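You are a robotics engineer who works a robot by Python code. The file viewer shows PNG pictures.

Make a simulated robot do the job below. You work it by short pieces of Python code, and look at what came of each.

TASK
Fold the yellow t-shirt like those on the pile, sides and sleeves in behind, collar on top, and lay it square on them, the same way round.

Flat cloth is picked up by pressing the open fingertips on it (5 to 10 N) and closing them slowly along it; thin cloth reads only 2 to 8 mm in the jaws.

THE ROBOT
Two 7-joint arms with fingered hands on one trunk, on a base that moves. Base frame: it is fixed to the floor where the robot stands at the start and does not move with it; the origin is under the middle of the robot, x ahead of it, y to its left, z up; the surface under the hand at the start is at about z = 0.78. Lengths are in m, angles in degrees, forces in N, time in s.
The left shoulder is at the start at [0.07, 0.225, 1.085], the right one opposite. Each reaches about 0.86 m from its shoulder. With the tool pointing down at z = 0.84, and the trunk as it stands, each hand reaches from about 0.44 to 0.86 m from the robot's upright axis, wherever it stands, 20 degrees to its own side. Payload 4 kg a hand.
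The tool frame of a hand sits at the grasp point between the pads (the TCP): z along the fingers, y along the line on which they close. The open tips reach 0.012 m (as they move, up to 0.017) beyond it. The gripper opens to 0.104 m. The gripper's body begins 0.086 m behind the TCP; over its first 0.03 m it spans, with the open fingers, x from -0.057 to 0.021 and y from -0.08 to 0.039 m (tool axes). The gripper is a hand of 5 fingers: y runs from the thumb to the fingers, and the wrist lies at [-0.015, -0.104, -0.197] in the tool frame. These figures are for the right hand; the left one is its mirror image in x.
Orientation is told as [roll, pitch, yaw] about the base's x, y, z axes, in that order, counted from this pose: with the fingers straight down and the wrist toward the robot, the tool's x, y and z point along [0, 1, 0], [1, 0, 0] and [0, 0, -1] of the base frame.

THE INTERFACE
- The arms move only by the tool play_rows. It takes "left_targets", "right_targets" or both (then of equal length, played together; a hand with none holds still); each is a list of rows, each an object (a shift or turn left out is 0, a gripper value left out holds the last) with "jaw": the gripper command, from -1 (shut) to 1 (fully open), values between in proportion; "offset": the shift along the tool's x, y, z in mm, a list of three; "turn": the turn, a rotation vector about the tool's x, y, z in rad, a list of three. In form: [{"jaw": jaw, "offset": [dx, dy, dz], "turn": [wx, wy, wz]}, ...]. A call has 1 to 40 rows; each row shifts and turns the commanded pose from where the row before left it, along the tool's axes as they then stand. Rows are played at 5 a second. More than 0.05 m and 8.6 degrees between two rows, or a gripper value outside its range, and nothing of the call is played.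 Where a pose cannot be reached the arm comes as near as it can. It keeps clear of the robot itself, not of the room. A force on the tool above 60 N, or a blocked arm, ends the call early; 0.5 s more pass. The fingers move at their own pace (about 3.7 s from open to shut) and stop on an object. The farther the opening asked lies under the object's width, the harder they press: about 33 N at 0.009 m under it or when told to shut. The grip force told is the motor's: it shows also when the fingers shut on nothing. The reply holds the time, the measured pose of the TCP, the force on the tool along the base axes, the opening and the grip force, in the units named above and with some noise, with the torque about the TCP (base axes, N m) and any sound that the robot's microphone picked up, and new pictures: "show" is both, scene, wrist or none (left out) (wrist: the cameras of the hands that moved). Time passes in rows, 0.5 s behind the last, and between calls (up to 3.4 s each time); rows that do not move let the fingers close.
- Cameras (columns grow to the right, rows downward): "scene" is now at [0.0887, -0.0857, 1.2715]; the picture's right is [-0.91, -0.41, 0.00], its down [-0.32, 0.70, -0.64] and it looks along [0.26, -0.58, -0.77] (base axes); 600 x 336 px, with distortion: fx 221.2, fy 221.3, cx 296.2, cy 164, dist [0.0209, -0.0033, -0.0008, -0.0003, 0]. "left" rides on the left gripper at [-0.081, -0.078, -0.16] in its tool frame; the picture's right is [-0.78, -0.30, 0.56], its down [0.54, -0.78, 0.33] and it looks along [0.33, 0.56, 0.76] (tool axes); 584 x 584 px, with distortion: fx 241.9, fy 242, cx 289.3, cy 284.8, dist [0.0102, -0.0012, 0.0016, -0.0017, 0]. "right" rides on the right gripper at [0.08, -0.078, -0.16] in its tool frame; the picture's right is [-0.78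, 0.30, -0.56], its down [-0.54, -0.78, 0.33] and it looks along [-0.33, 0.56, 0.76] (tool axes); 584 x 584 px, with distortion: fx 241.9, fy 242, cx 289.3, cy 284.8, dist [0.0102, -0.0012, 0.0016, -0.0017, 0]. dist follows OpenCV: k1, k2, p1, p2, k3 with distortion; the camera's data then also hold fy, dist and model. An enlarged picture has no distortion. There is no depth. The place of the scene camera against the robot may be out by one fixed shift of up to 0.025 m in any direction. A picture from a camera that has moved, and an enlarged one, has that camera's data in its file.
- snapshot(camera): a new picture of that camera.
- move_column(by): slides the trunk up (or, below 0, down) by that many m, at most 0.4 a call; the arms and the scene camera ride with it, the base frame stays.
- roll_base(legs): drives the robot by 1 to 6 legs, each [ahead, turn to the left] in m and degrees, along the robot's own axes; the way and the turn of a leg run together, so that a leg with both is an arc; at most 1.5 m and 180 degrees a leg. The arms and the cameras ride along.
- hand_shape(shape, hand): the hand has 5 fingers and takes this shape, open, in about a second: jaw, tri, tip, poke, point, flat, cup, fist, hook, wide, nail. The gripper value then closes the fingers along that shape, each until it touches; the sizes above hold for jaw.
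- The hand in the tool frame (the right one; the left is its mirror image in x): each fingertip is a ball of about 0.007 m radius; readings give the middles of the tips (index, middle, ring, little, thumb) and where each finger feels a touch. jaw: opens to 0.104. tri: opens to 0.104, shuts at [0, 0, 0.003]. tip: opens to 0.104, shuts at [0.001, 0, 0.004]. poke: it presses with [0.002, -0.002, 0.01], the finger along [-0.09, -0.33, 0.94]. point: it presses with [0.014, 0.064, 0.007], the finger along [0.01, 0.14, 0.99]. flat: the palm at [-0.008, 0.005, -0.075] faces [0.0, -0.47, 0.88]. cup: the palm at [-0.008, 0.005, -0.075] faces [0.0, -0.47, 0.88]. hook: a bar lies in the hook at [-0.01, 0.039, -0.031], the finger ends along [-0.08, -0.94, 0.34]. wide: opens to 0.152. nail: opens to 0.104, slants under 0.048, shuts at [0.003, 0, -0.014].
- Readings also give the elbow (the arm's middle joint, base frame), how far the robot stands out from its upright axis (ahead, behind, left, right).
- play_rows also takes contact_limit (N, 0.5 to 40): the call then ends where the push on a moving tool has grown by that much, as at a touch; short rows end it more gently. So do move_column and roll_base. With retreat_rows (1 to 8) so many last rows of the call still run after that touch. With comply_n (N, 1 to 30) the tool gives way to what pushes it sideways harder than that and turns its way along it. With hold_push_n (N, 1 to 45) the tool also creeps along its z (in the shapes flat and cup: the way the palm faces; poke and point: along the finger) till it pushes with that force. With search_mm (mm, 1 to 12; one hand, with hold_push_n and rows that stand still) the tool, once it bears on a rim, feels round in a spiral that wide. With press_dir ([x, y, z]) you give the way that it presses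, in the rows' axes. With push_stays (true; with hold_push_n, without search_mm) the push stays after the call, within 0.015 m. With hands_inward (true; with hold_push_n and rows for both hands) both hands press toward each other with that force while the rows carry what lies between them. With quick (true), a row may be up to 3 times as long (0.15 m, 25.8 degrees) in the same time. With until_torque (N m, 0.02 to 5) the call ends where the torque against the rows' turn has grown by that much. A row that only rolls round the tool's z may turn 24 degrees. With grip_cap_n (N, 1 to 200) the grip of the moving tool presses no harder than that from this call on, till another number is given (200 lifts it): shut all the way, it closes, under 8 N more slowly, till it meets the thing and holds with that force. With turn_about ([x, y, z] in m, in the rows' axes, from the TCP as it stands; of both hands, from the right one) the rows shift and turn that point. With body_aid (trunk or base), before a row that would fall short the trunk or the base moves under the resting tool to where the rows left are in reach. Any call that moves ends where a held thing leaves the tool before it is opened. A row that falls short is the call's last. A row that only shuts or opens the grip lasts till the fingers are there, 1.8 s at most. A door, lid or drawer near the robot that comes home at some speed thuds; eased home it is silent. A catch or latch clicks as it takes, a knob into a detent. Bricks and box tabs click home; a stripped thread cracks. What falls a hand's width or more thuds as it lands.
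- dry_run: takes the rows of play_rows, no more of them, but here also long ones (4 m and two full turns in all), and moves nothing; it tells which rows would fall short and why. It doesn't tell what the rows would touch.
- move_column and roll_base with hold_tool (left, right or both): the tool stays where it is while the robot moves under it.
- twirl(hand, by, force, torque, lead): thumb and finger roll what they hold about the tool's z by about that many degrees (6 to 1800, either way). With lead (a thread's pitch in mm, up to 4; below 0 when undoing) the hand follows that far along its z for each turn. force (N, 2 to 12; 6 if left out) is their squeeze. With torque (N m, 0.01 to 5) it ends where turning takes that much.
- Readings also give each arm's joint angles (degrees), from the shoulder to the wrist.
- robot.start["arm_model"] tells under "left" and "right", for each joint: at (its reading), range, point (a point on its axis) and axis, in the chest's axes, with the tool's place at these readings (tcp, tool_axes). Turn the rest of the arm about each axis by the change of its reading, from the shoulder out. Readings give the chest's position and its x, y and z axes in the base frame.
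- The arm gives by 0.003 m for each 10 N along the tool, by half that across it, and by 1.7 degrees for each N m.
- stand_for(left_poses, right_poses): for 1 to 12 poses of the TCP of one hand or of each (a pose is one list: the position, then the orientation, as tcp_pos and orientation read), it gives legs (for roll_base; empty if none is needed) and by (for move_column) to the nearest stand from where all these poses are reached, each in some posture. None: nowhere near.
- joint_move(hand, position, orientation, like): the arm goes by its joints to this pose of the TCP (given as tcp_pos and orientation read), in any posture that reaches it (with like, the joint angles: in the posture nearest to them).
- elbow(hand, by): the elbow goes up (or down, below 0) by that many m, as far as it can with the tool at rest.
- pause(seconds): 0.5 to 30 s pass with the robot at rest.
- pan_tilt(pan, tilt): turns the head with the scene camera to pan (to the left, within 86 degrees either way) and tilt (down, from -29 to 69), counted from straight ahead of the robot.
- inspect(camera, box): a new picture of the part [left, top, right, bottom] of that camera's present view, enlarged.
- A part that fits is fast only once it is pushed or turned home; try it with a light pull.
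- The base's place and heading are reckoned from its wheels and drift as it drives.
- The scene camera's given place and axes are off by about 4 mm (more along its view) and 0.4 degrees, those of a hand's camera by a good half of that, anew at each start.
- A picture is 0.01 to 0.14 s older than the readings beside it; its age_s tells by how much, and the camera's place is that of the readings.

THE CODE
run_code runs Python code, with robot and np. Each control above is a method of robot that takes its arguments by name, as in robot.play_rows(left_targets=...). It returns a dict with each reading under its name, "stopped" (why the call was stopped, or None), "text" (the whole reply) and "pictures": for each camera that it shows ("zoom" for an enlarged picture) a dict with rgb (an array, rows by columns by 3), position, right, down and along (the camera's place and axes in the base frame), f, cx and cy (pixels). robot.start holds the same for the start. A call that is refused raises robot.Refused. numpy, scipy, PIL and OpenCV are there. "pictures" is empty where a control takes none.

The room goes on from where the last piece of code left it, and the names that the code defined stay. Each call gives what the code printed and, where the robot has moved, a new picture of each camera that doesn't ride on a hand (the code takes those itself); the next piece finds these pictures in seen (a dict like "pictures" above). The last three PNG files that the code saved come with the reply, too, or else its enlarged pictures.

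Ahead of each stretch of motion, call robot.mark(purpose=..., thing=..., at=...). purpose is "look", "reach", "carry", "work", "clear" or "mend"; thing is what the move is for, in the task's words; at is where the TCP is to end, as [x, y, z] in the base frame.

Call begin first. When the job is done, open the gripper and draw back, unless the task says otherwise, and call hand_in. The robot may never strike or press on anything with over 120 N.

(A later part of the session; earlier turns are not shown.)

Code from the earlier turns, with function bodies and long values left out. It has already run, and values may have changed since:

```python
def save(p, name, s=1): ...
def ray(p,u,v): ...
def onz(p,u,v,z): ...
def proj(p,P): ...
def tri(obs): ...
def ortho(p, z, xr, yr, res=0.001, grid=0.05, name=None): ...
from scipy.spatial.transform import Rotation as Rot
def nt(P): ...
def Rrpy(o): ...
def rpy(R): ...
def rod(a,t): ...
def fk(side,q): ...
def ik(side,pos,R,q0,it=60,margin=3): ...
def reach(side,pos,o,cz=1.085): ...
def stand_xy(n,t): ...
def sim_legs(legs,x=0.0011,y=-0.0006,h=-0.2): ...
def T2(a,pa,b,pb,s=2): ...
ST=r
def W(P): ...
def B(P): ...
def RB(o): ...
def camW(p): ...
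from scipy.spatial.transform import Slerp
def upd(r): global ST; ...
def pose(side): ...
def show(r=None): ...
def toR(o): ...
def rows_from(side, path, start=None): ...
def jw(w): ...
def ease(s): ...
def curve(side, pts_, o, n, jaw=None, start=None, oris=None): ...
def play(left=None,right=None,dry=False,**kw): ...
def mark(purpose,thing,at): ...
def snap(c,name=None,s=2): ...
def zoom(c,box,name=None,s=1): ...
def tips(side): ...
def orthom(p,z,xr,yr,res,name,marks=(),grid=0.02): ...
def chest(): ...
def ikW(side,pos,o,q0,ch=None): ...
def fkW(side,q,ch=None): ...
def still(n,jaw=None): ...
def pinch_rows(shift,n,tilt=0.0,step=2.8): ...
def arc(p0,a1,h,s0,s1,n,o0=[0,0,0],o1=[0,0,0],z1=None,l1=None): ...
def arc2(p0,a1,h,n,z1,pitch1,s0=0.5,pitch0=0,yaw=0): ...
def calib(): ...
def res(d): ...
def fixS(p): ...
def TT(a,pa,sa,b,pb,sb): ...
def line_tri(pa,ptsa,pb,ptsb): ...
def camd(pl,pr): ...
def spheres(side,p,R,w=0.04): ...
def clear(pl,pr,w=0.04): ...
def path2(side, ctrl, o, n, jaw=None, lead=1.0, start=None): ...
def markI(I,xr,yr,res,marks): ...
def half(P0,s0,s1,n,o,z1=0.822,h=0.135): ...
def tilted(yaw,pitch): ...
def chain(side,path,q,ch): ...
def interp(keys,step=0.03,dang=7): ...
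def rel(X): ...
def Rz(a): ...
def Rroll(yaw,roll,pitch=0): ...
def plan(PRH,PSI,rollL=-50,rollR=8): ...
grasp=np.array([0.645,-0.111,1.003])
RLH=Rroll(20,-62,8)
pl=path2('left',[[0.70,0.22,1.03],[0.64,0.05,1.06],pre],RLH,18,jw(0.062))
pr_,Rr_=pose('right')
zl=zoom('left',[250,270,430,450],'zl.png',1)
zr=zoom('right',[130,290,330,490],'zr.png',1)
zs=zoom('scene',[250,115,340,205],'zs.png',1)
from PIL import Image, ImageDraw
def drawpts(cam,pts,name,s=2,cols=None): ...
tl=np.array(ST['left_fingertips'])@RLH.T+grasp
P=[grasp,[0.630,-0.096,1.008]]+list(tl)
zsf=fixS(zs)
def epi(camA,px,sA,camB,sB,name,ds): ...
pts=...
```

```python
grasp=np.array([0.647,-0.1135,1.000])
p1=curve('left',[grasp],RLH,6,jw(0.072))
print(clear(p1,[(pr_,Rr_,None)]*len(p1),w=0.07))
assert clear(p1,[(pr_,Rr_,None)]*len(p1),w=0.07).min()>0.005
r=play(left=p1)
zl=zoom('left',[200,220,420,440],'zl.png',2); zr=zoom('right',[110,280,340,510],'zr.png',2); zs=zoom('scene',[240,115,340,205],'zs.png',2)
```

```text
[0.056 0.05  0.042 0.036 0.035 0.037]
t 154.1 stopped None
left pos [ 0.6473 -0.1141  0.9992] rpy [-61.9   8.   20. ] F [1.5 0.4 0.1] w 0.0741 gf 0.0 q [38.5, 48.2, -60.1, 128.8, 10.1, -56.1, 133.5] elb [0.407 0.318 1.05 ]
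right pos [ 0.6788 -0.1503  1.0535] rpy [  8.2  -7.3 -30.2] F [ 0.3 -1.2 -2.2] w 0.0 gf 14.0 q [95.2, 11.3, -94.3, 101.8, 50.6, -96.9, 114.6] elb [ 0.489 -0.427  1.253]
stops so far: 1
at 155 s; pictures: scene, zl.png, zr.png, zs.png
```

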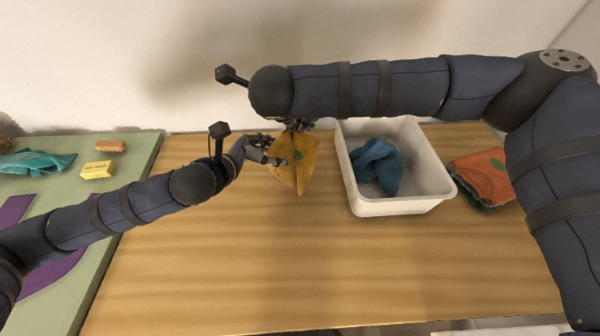

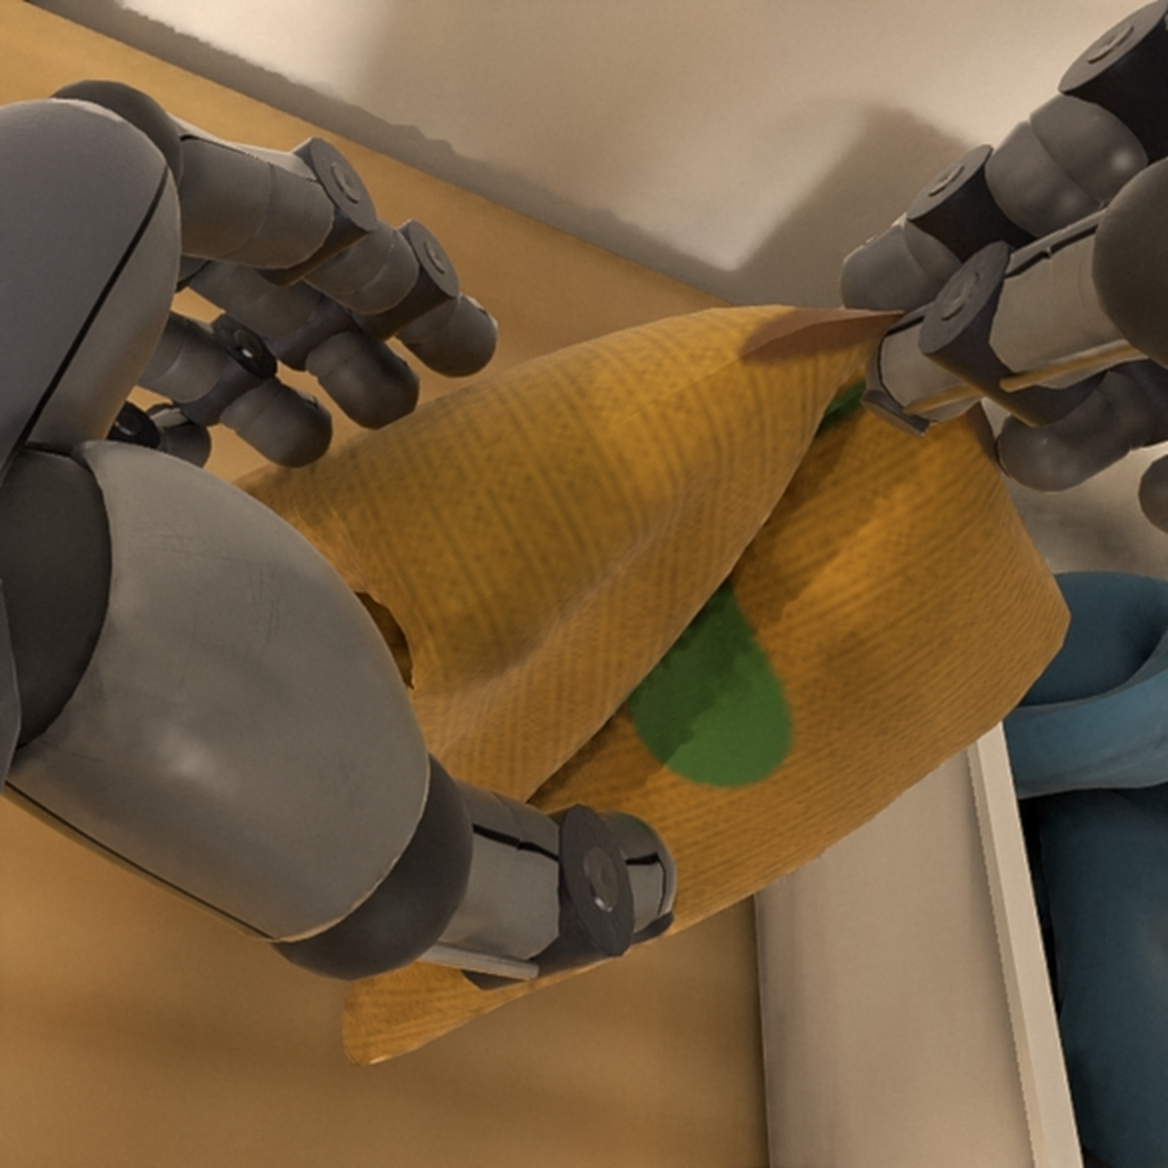

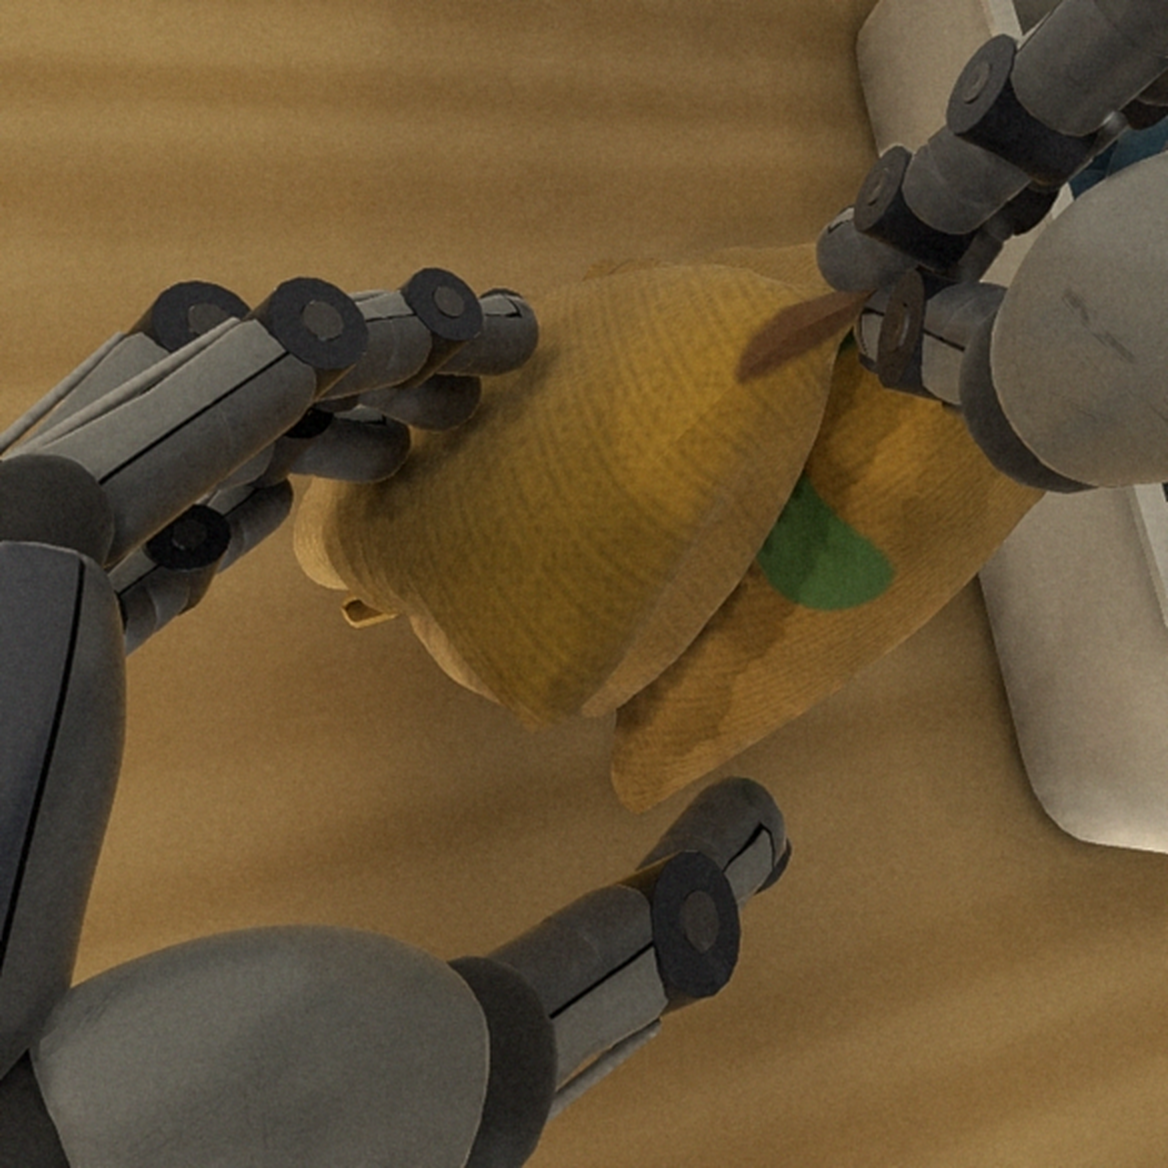

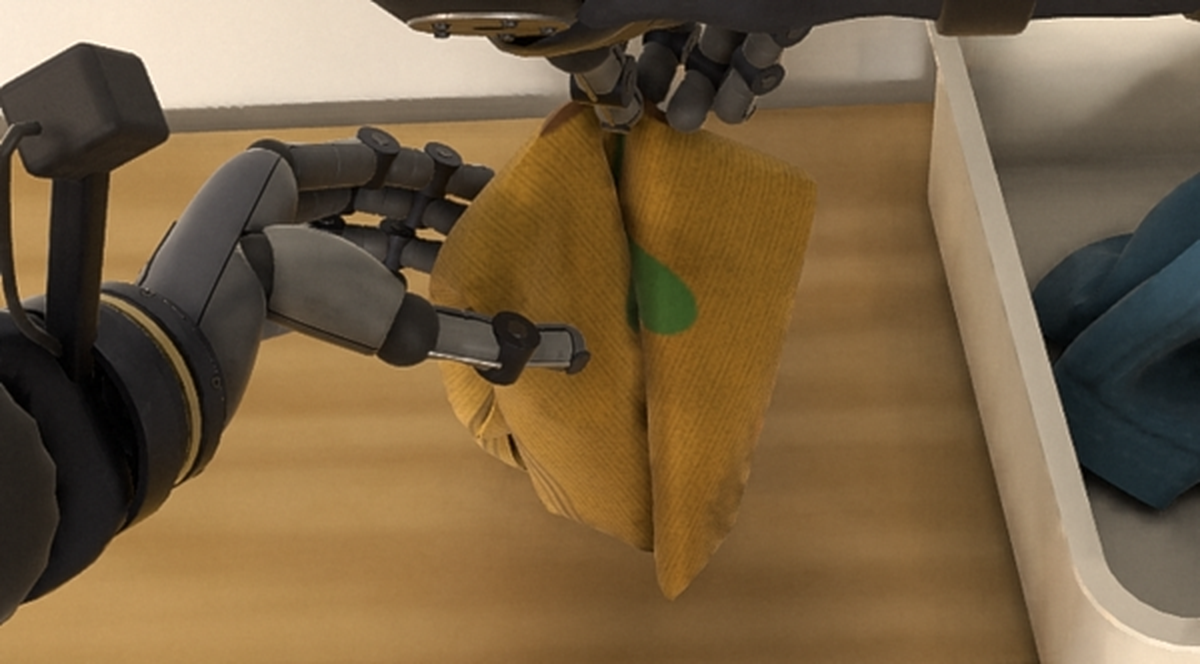

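```python
rows=[{'jaw':-1,'offset':[0,0,2.0]} for _ in range(4)]+[{'jaw':-1,'offset':[0,0,0]} for _ in range(10)]
r=upd(robot.play_rows(left_targets=rows,grip_cap_n=14)); show(r)
print(np.round(ST['left_fingertips'],4))
zl=zoom('left',[200,220,420,440],'zl.png',2); zr=zoom('right',[110,280,340,510],'zr.png',2); zs=zoom('scene',[240,115,340,205],'zs.png',2)
```

```text
t 158.0 stopped None
left pos [ 0.6493 -0.1205  0.9952] rpy [-61.9   8.   20. ] F [ 1.1 -0.1 -1.4] w 0.0 gf 13.8 q [38.4, 46.7, -60.4, 127.7, 9.3, -56.4, 133.3] elb [0.408 0.312 1.044]
right pos [ 0.6787 -0.1502  1.0537] rpy [  8.1  -7.3 -30.2] F [-0.1 -1.2 -2.3] w 0.0 gf 13.9 q [95.2, 11.3, -94.3, 101.8, 50.6, -96.9, 114.5] elb [ 0.489 -0.428  1.253]
stops so far: 1
[[-0.0054  0.0025  0.0039]
 [ 0.0109  0.0039  0.0051]
 [ 0.0283  0.0006  0.0007]
 [ 0.0423  0.0016 -0.0127]
 [-0.0002 -0.0151  0.0042]]
at 160 s; pictures: scene, zl.png, zr.png, zs.png
```

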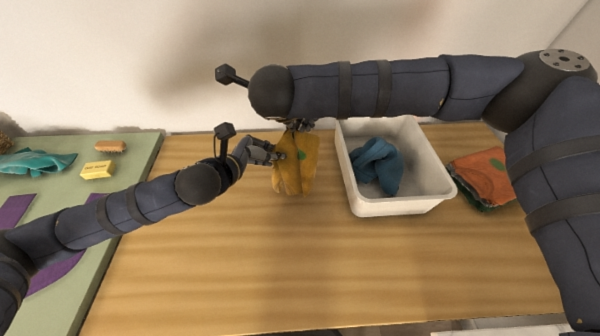

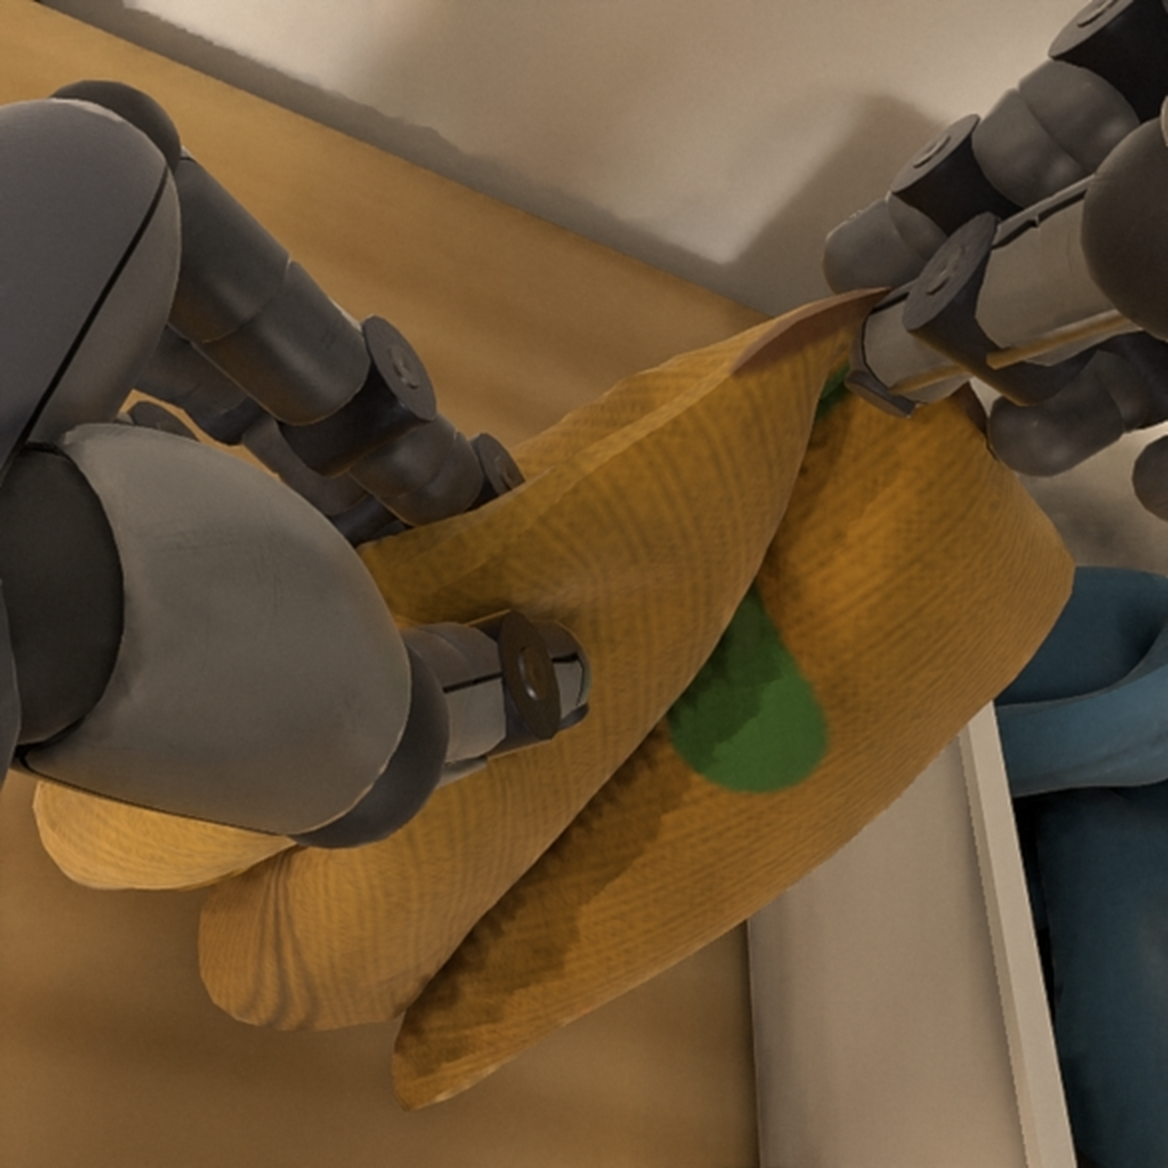

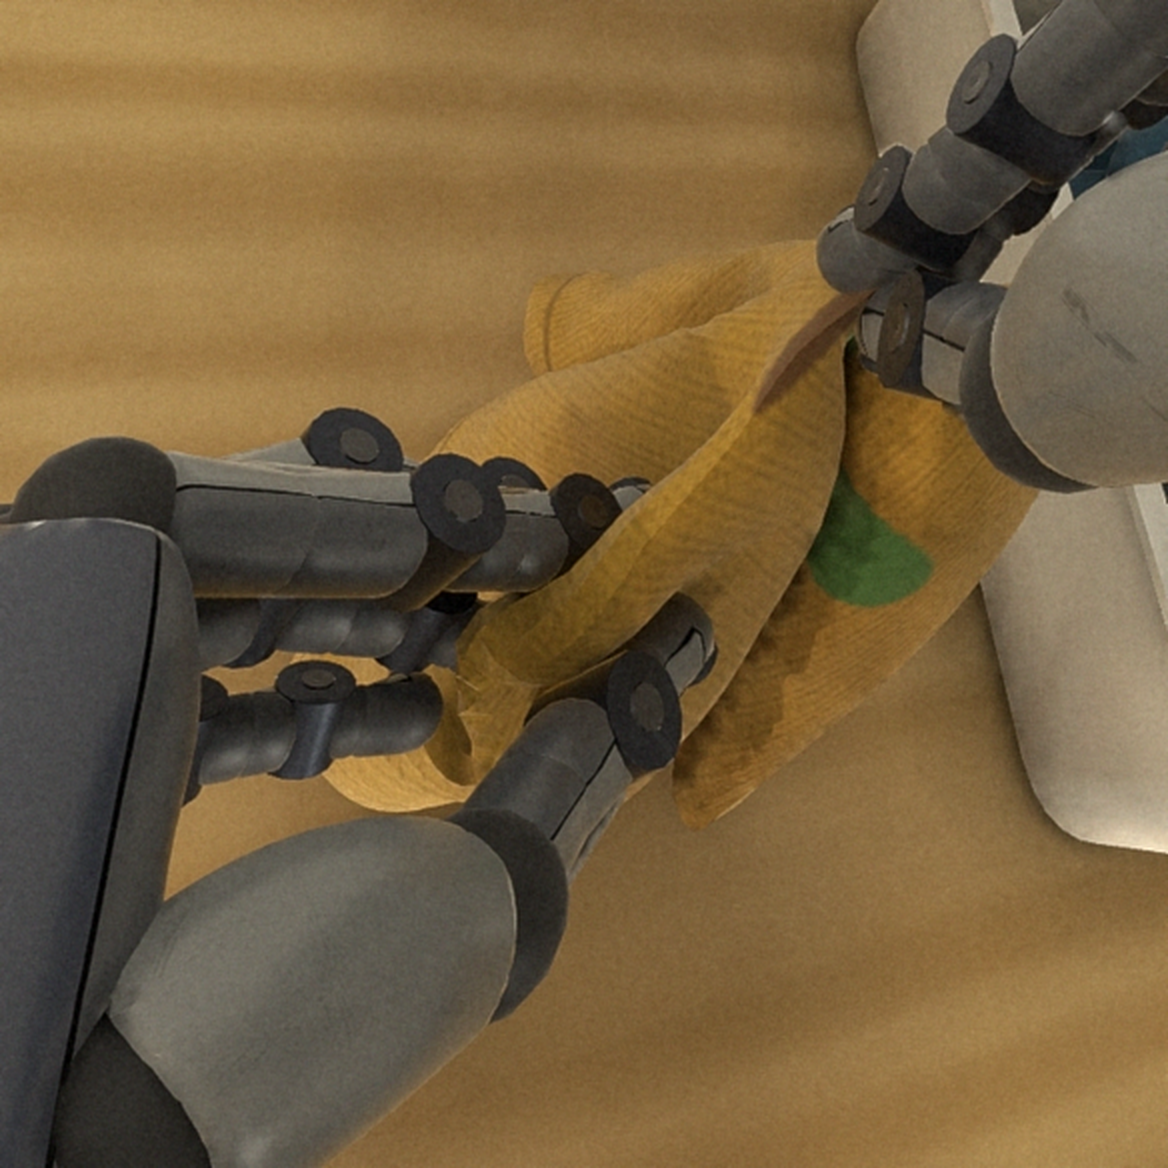

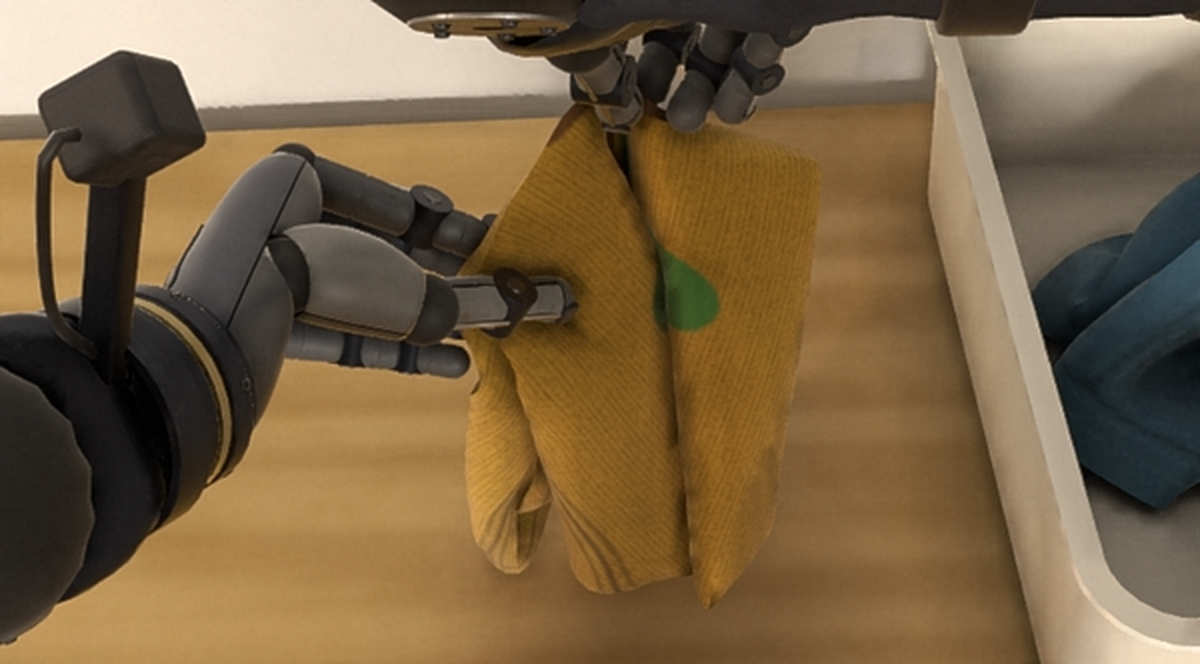

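```python
pL,RL=pose('left'); pR,RR=pose('right')
offL=np.array([0.002,-0.006,0.004]); offR=np.array([-0.002,-0.003,0.004])
PL=pL+RL@offL; PR=pR+RR@offR
print(PL,PR,np.linalg.norm(PL-PR))
def swing(RF,Pend,n=12):
    d0=PL-PR; d1=Pend-PR; r0=np.linalg.norm(d0); r1=np.linalg.norm(d1)
    sl=Slerp([0,1],Rot.from_matrix([RL,RF])); out=[]
    for i in range(1,n+1):
        s=min(1,ease(i/n)); d=d0/r0*(1-s)+d1/r1*s; d=d/np.linalg.norm(d)*(r0*(1-s)+r1*s-0.003*np.sin(np.pi*s))
        R=sl(s).as_matrix(); out.append((PR+d-R@offL,R,None))
    return out
e=np.array([np.cos(np.radians(62)),np.sin(np.radians(62)),0])
Pend=PR+0.066*e+np.array([0,0,-0.02])
for roll in (-50,-45,-40,-35,-30):
    sw=swing(Rroll(-25,roll,0),Pend); print(roll,clear(sw,[(pR,RR,None)]*len(sw),w=0.0))
play(left=swing(Rroll(-25,-45,0),Pend),dry=True)
```

```text
[ 0.6441 -0.1252  0.9924] [ 0.6759 -0.1501  1.0491] 0.06961339440774221
-50 [0.036 0.033 0.028 0.023 0.019 0.016 0.016 0.018 0.021 0.024 0.027 0.029]
-45 [0.036 0.032 0.026 0.02  0.014 0.01  0.007 0.007 0.008 0.01  0.012 0.014]
-40 [ 0.036  0.031  0.025  0.017  0.01   0.003 -0.002 -0.005 -0.005 -0.003
 -0.002 -0.   ]
-35 [ 0.036  0.03   0.023  0.015  0.006 -0.003 -0.01  -0.015 -0.017 -0.016
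 -0.015 -0.014]
-30 [ 0.035  0.029  0.022  0.013  0.003 -0.008 -0.017 -0.024 -0.028 -0.028
 -0.025 -0.023]
every row is in reach
left fingertips at the last pose, as now bent (base frame): [[0.48, -0.71, 1.034], [0.489, -0.703, 1.022], [0.498, -0.692, 1.014], [0.512, -0.679, 1.013], [0.471, -0.694, 1.031]]
at 160 s; pictures: scene
```

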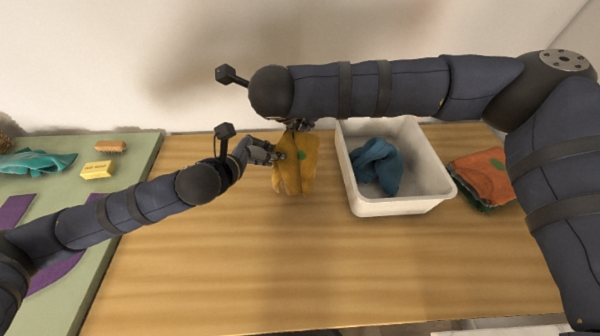

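```python
sw=swing(Rroll(-25,-49,0),Pend,12)
assert clear(sw,[(pR,RR,None)]*len(sw),w=0.0).min()>0.01
mark('mend','spread the hanging yellow t-shirt',sw[-1][0])
r=play(left=sw)
print(np.round(ST['left_fingertips'],4),np.round(ST['right_fingertips'],4))
zl=snap('left','zl.png'); zr=snap('right','zr.png'); zs=zoom('scene',[220,105,350,215],'zs.png',2)
```

```text
t 162.3 stopped None
left pos [ 0.7132 -0.0932  1.0335] rpy [-48.6  -0.2 -24.9] F [ 0.  -1.5 -2.8] w 0.0 gf 13.8 q [73.2, 50.7, -79.1, 94.5, 108.9, -35.6, 26.4] elb [0.47  0.319 1.164]
right pos [ 0.679  -0.1501  1.0538] rpy [  8.2  -7.3 -30.2] F [ 0.4 -0.2 -1.6] w 0.0 gf 14.3 q [95.2, 11.3, -94.2, 101.8, 50.7, -96.9, 114.5] elb [ 0.489 -0.427  1.253]
stops so far: 1
[[-0.0084  0.0014  0.004 ]
 [ 0.0117  0.004   0.0051]
 [ 0.0283  0.0006  0.0007]
 [ 0.0423  0.0016 -0.0127]
 [-0.0011 -0.0145  0.0041]] [[ 0.0048 -0.0002  0.0032]
 [-0.0112  0.0083  0.005 ]
 [-0.0286 -0.0008  0.0002]
 [-0.0413  0.0009 -0.0119]
 [-0.0075 -0.0065  0.0023]]
at 164 s; pictures: scene, zl.png, zr.png, zs.png
```

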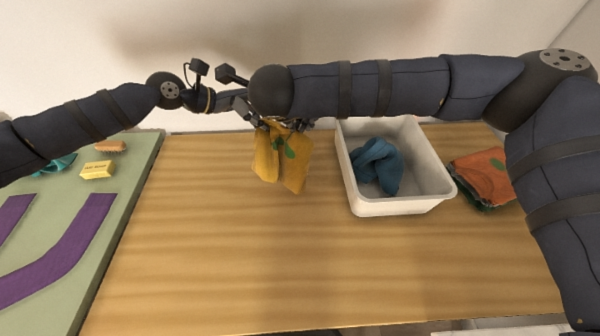

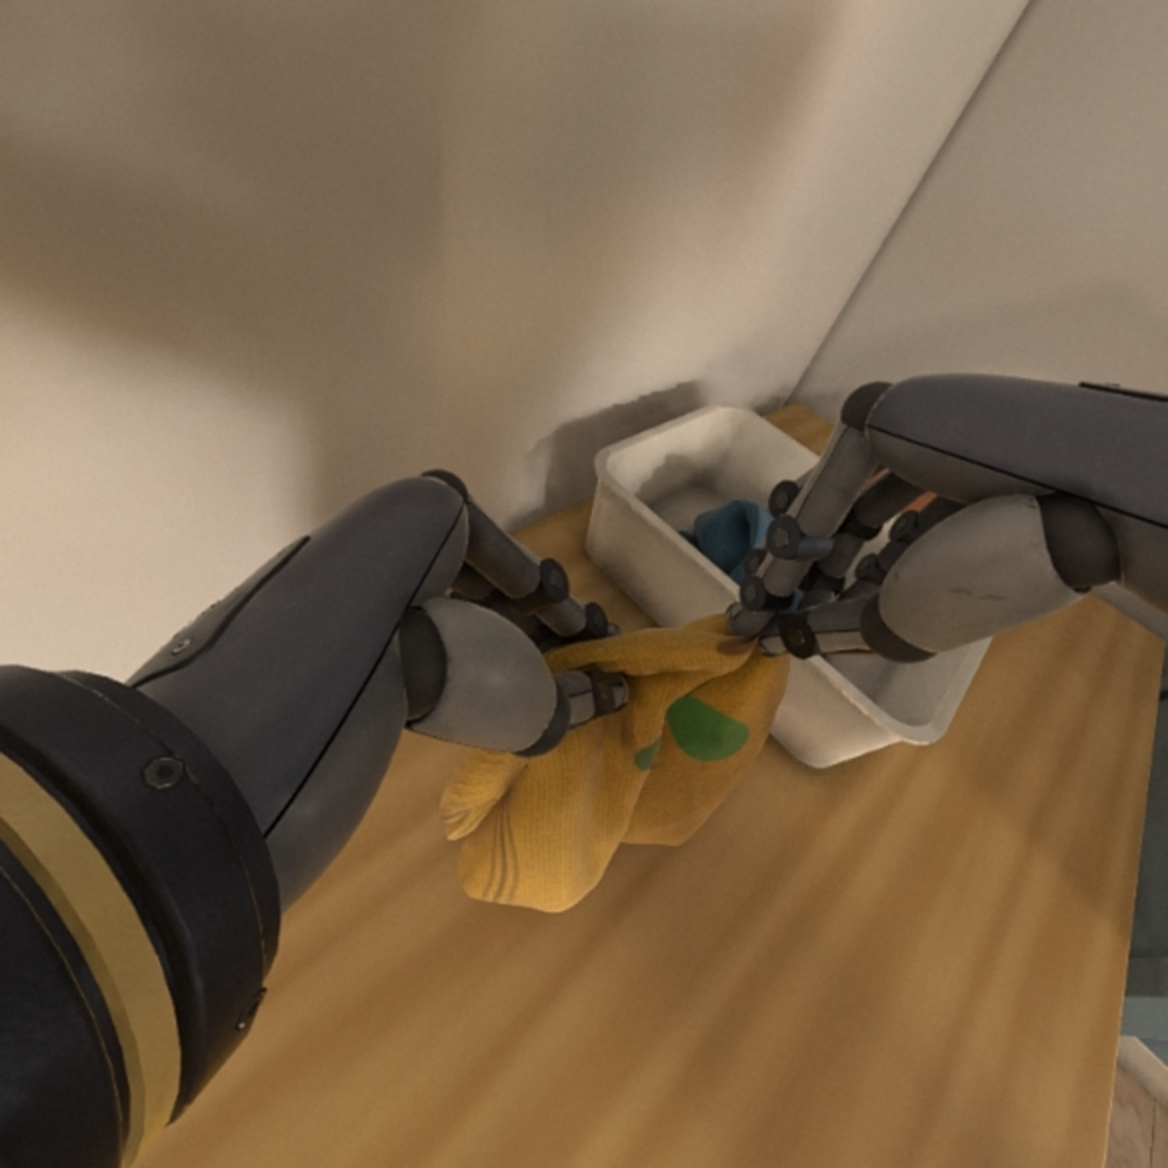

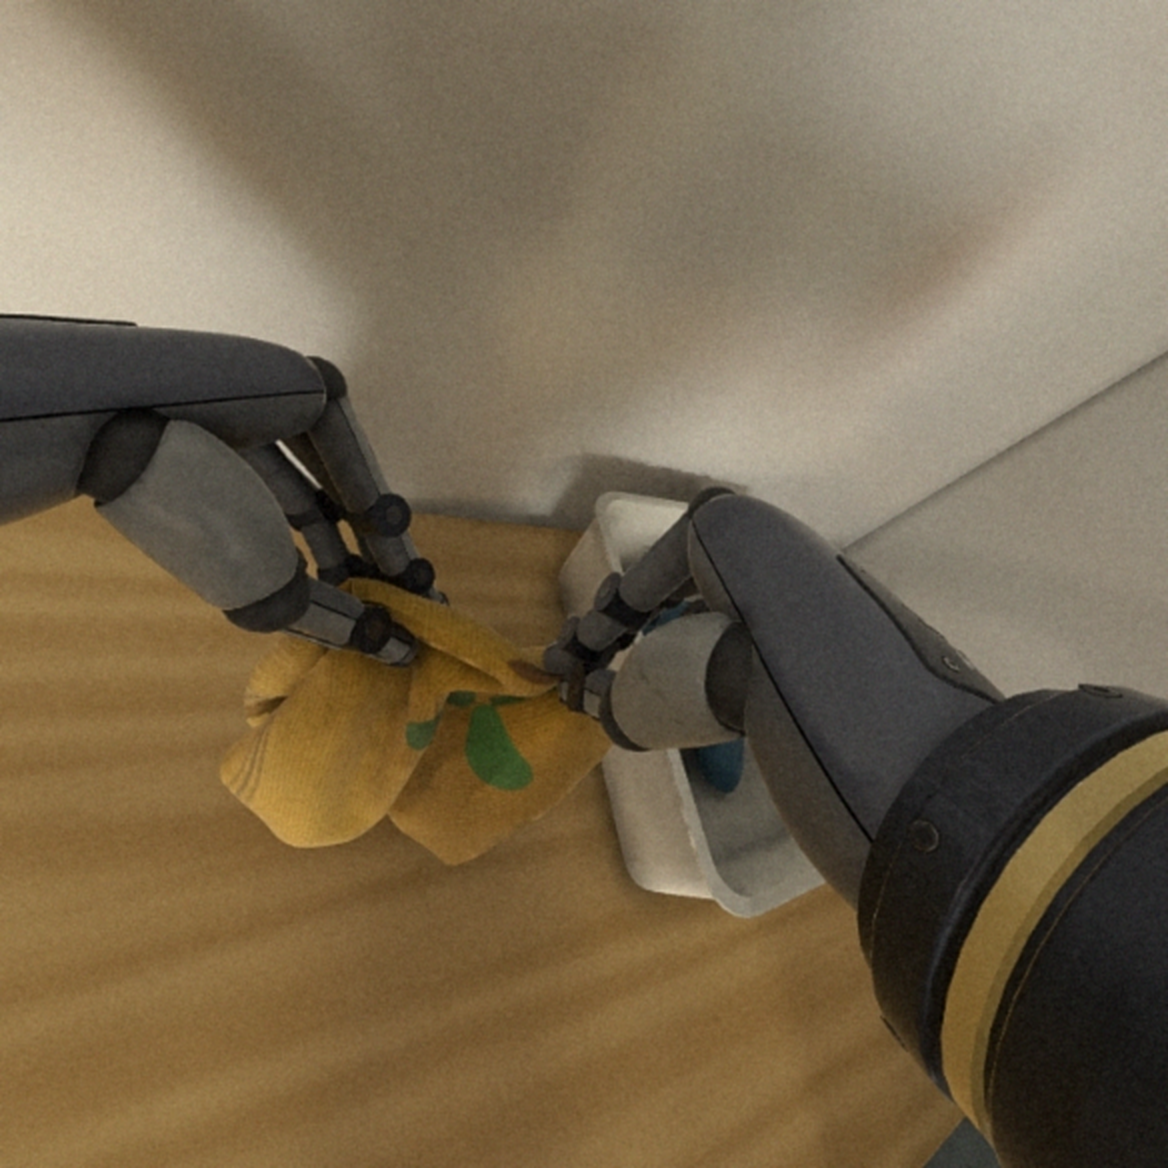

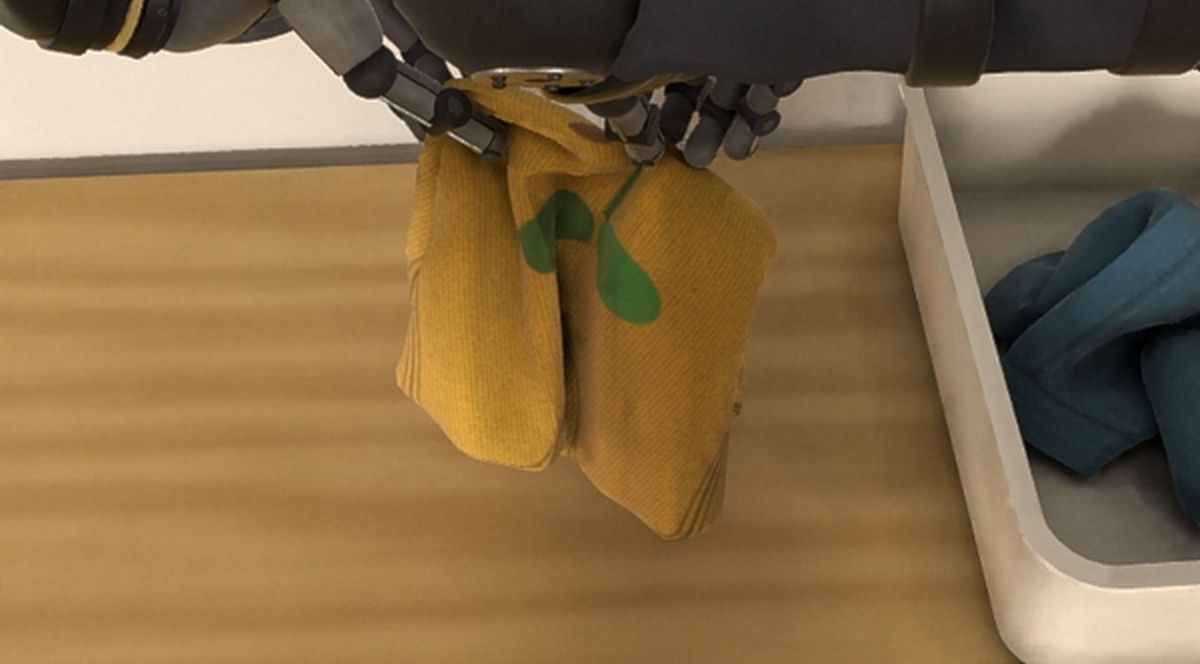

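```python
zl=zoom('left',[205,280,405,480],'zl.png',2); zr=zoom('right',[100,260,320,480],'zr.png',2); zs=zoom('scene',[235,110,325,205],'zs.png',2)
```

```text
at 164 s; pictures: zl.png, zr.png, zs.png
```

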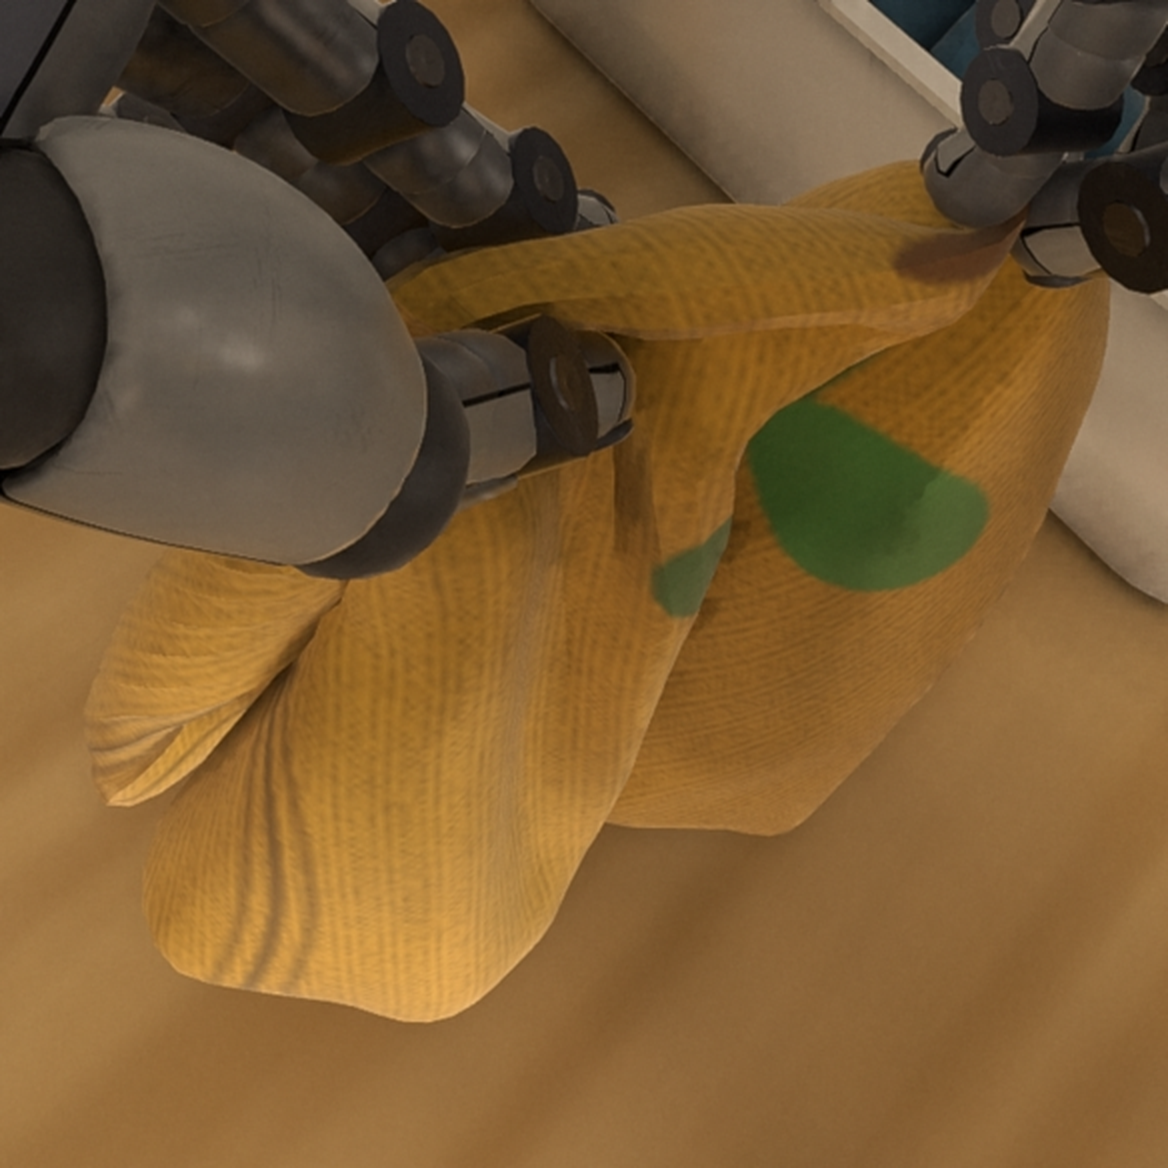

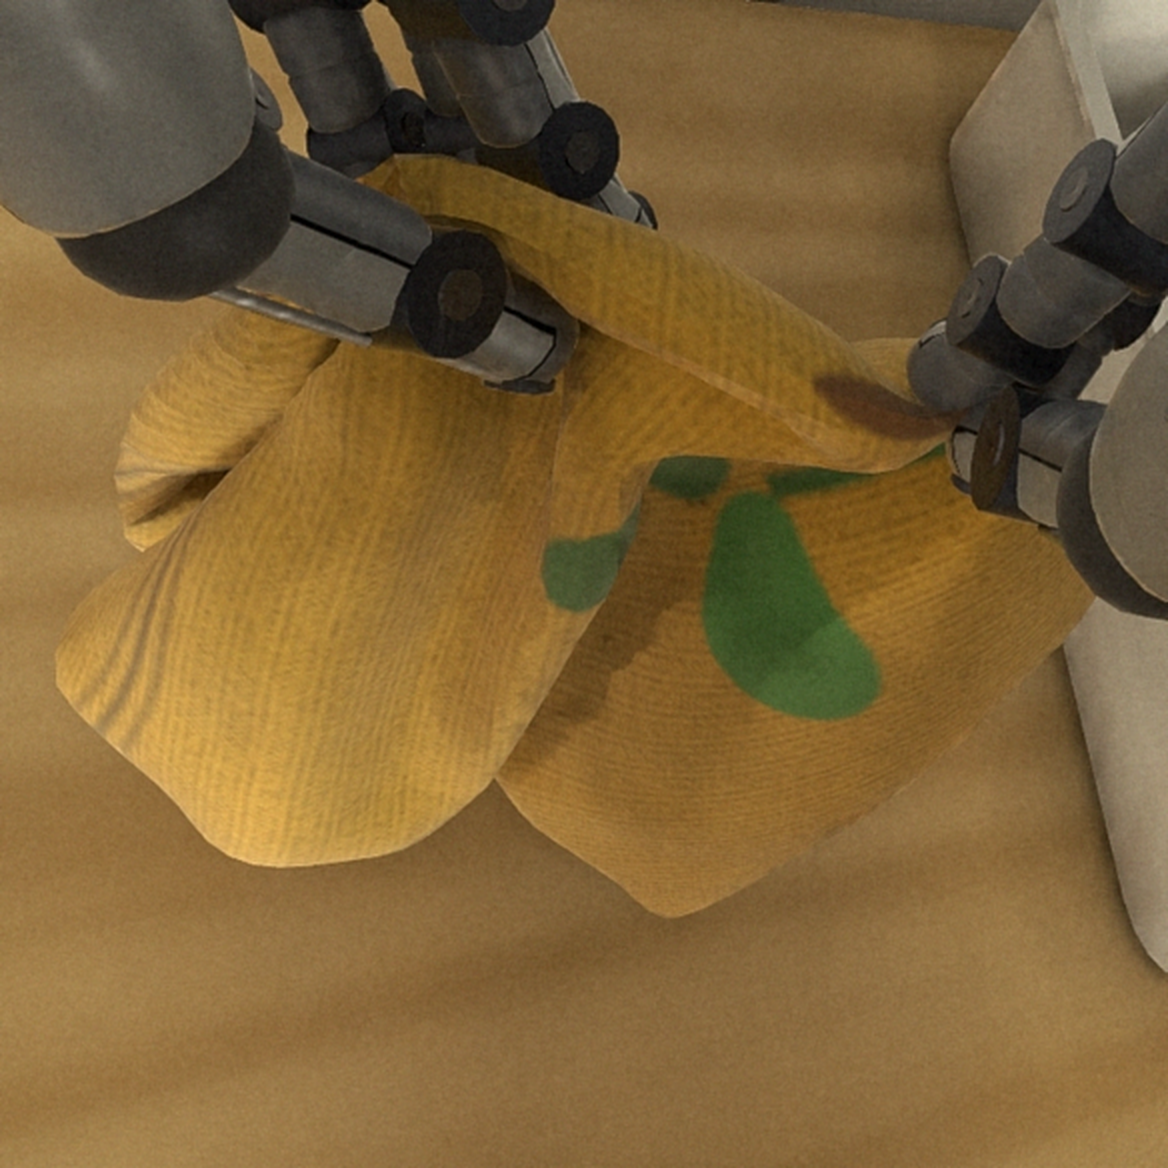

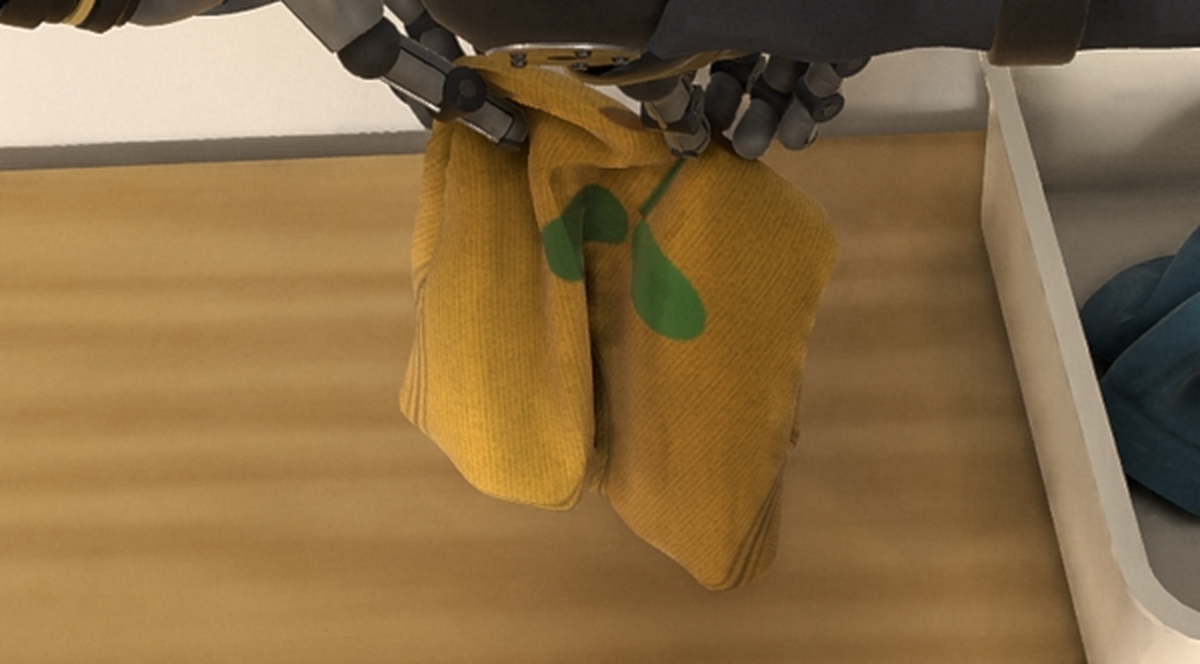

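```python
print({k:v for k,v in zip(range(1,8),[j['range'] for j in robot.start['arm_model']['right']['joints']])} if 'joints' in robot.start['arm_model']['right'] else robot.start['arm_model']['right'].keys())
zsf=fixS(zs)
print('L shoulder',TT(zl,(432,1020),2,zr,(275,865),2),TT(zl,(180,972),2,zr,(58,675),2),TT(zl,(180,972),2,zsf,(402,408),2))
print('R shoulder',TT(zl,(780,833),2,zr,(672,916),2),TT(zr,(672,916),2,zsf,(718,588),2))
print('hem/cuff',TT(zl,(112,804),2,zr,(140,548),2))
pL,RL=pose('left'); pR,RR=pose('right')
PL=pL+RL@offL; PR=pR+RR@offR; print(PL,PR,np.linalg.norm(PL-PR))
def pair(keys,n):
    # keys: (right pinch point, dyaw, dpitch, lift of left pinch); smooth spline through keys
    from scipy.interpolate import PchipInterpolator
    K=np.array([list(k[0])+list(k[1:]) for k in keys],float)
    s=np.r_[0,np.cumsum(np.linalg.norm(np.diff(K[:,:3],axis=0),axis=1))]; s/=s[-1]
    f=PchipInterpolator(s,K); L=[];Rr=[]
    ax0=np.r_[(PL-PR)[:2],0]; ax0/=np.linalg.norm(ax0)
    for i in range(1,n+1):
        v=f(min(1,ease(i/n))); Rp=Rot.from_rotvec(ax0*np.radians(v[4])).as_matrix(); Q=Rz(v[3])
        d=PL-PR; r0=np.linalg.norm(d); dz=d[2]+v[5]; d=ax0*np.sqrt(r0**2-dz**2)+np.array([0,0,dz])
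        Rl=Q@Rp@RL; Rr_=Q@Rp@RR
        L.append((v[:3]+Q@d-Rl@offL,Rl,None)); Rr.append((v[:3]-Rr_@offR,Rr_,None))
    return L,Rr
keys=[(PR,0,0,0),((0.61,-0.085,1.045),10,0,0),((0.575,-0.05,1.025),16,0,0),((0.615,-0.055,0.985),18,2,0),((0.70,-0.07,0.905),18,8,0),((0.80,-0.09,0.83),18,14,0.006)]
L_,R_=pair(keys,34)
print(clear(L_,R_,w=0.0))
play(left=L_,right=R_,dry=True)
```

```text
dict_keys(['at', 'range', 'point', 'axis', 'slides', 'tcp', 'tool_axes'])
L shoulder (array([ 0.6482, -0.0727,  0.8209]), 0.0014) (array([ 0.6885, -0.0304,  0.873 ]), 0.0004) (array([ 0.688 , -0.03  ,  0.8817]), 0.0008)
R shoulder (array([ 0.617 , -0.1672,  0.814 ]), 0.0006) (array([ 0.6178, -0.1627,  0.8322]), 0.0004)
hem/cuff (array([ 0.7286, -0.0421,  0.8179]), 0.0006)
[ 0.707  -0.0922  1.0293] [ 0.6762 -0.1501  1.0492] 0.0685710200012285
[0.025 0.025 0.025 0.025 0.025 0.025 0.025 0.025 0.025 0.025 0.025 0.025
 0.025 0.025 0.025 0.025 0.025 0.025 0.025 0.025 0.025 0.025 0.025 0.025
 0.025 0.025 0.026 0.026 0.026 0.026 0.026 0.026 0.026 0.026]
every row is in reach
left fingertips at the last pose, as now bent (base frame): [[0.605, -0.691, 0.821], [0.61, -0.679, 0.806], [0.611, -0.664, 0.798], [0.622, -0.648, 0.796], [0.592, -0.678, 0.82]]
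right fingertips at the last pose, as now bent (base frame): [[0.57, -0.731, 0.831], [0.567, -0.748, 0.826], [0.55, -0.758, 0.83], [0.543, -0.771, 0.84], [0.558, -0.737, 0.832]]
at 164 s; pictures: scene
```

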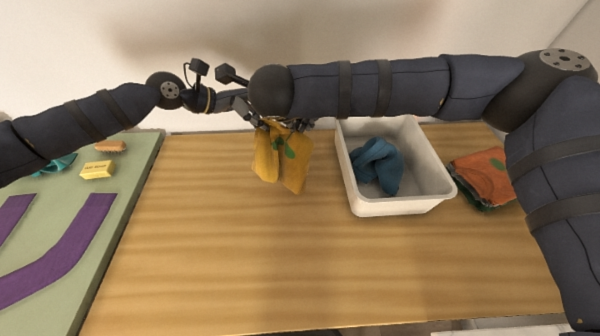

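```python
keys=[(PR,0,0,0),((0.61,-0.148,1.052),8,0,0.014),((0.555,-0.135,1.045),15,0,0.026),((0.565,-0.115,1.03),17,0,0.026),((0.595,-0.08,1.008),18,0,0.026),((0.635,-0.06,0.975),18,3,0.016),((0.705,-0.065,0.908),18,8,0.008),((0.80,-0.085,0.832),18,14,0.008)]
L_,R_=pair(keys,38)
print(clear(L_,R_,w=0.0))
for i in range(0,38,3): print(i,np.round(R_[i][0],3),np.round(L_[i][0],3))
d=play(left=L_,right=R_,dry=True)
assert clear(L_,R_,w=0.0).min()>0.01 and 'every row' in d['text']
k=[i for i in range(38) if R_[i][0][2]<0.955][0]; print(k)
mark('mend','lay the yellow t-shirt front up on the table',R_[-1][0])
r=play(left=L_[:k+1],right=R_[:k+1])
zl=snap('left','zl.png'); zr=snap('right','zr.png'); zs=zoom('scene',[200,120,360,270],'zs.png',2)
```

```text
[0.025 0.025 0.025 0.025 0.025 0.026 0.026 0.026 0.026 0.027 0.027 0.027
 0.027 0.027 0.027 0.027 0.027 0.027 0.026 0.026 0.026 0.026 0.026 0.026
 0.026 0.026 0.026 0.026 0.026 0.026 0.026 0.026 0.026 0.026 0.026 0.026
 0.026 0.026]
0 [ 0.673 -0.15   1.054] [ 0.707 -0.092  1.035]
3 [ 0.65  -0.15   1.056] [ 0.681 -0.089  1.042]
6 [ 0.618 -0.148  1.057] [ 0.646 -0.085  1.049]
9 [ 0.573 -0.142  1.054] [ 0.595 -0.076  1.056]
12 [ 0.564 -0.12   1.039] [ 0.581 -0.053  1.045]
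15 [ 0.59  -0.085  1.018] [ 0.606 -0.018  1.024]
18 [ 0.624 -0.062  0.991] [0.64  0.005 0.99 ]
21 [ 0.66  -0.06   0.959] [0.675 0.007 0.951]
24 [ 0.694 -0.063  0.925] [0.709 0.004 0.913]
27 [ 0.726 -0.067  0.897] [0.741 0.    0.884]
30 [ 0.756 -0.072  0.872] [ 0.771 -0.006  0.859]
33 [ 0.781 -0.078  0.853] [ 0.796 -0.011  0.84 ]
36 [ 0.799 -0.083  0.839] [ 0.814 -0.016  0.826]
every row is in reach
left fingertips at the last pose, as now bent (base frame): [[0.607, -0.686, 0.826], [0.612, -0.674, 0.81], [0.613, -0.659, 0.802], [0.624, -0.643, 0.8], [0.594, -0.673, 0.825]]
right fingertips at the last pose, as now bent (base frame): [[0.572, -0.726, 0.834], [0.569, -0.743, 0.829], [0.552, -0.753, 0.832], [0.545, -0.767, 0.842], [0.56, -0.732, 0.834]]
22
t 168.8 stopped None
left pos [0.6854 0.0059 0.9384] rpy [-48.7   5.2  -6.8] F [ 1.3 -1.1 -1. ] w 0.0 gf 14.0 q [71.6, 66.3, -95.2, 105.0, 93.3, -17.1, 47.2] elb [0.403 0.378 1.172]
right pos [ 0.6703 -0.0595  0.9484] rpy [  8.4  -1.7 -12.4] F [-1.2 -0.7  0.8] w 0.0 gf 14.0 q [86.2, 2.6, -100.5, 92.3, 45.6, -78.9, 106.3] elb [ 0.498 -0.379  1.196]
stops so far: 1
at 169 s; pictures: scene, zl.png, zr.png, zs.png
```

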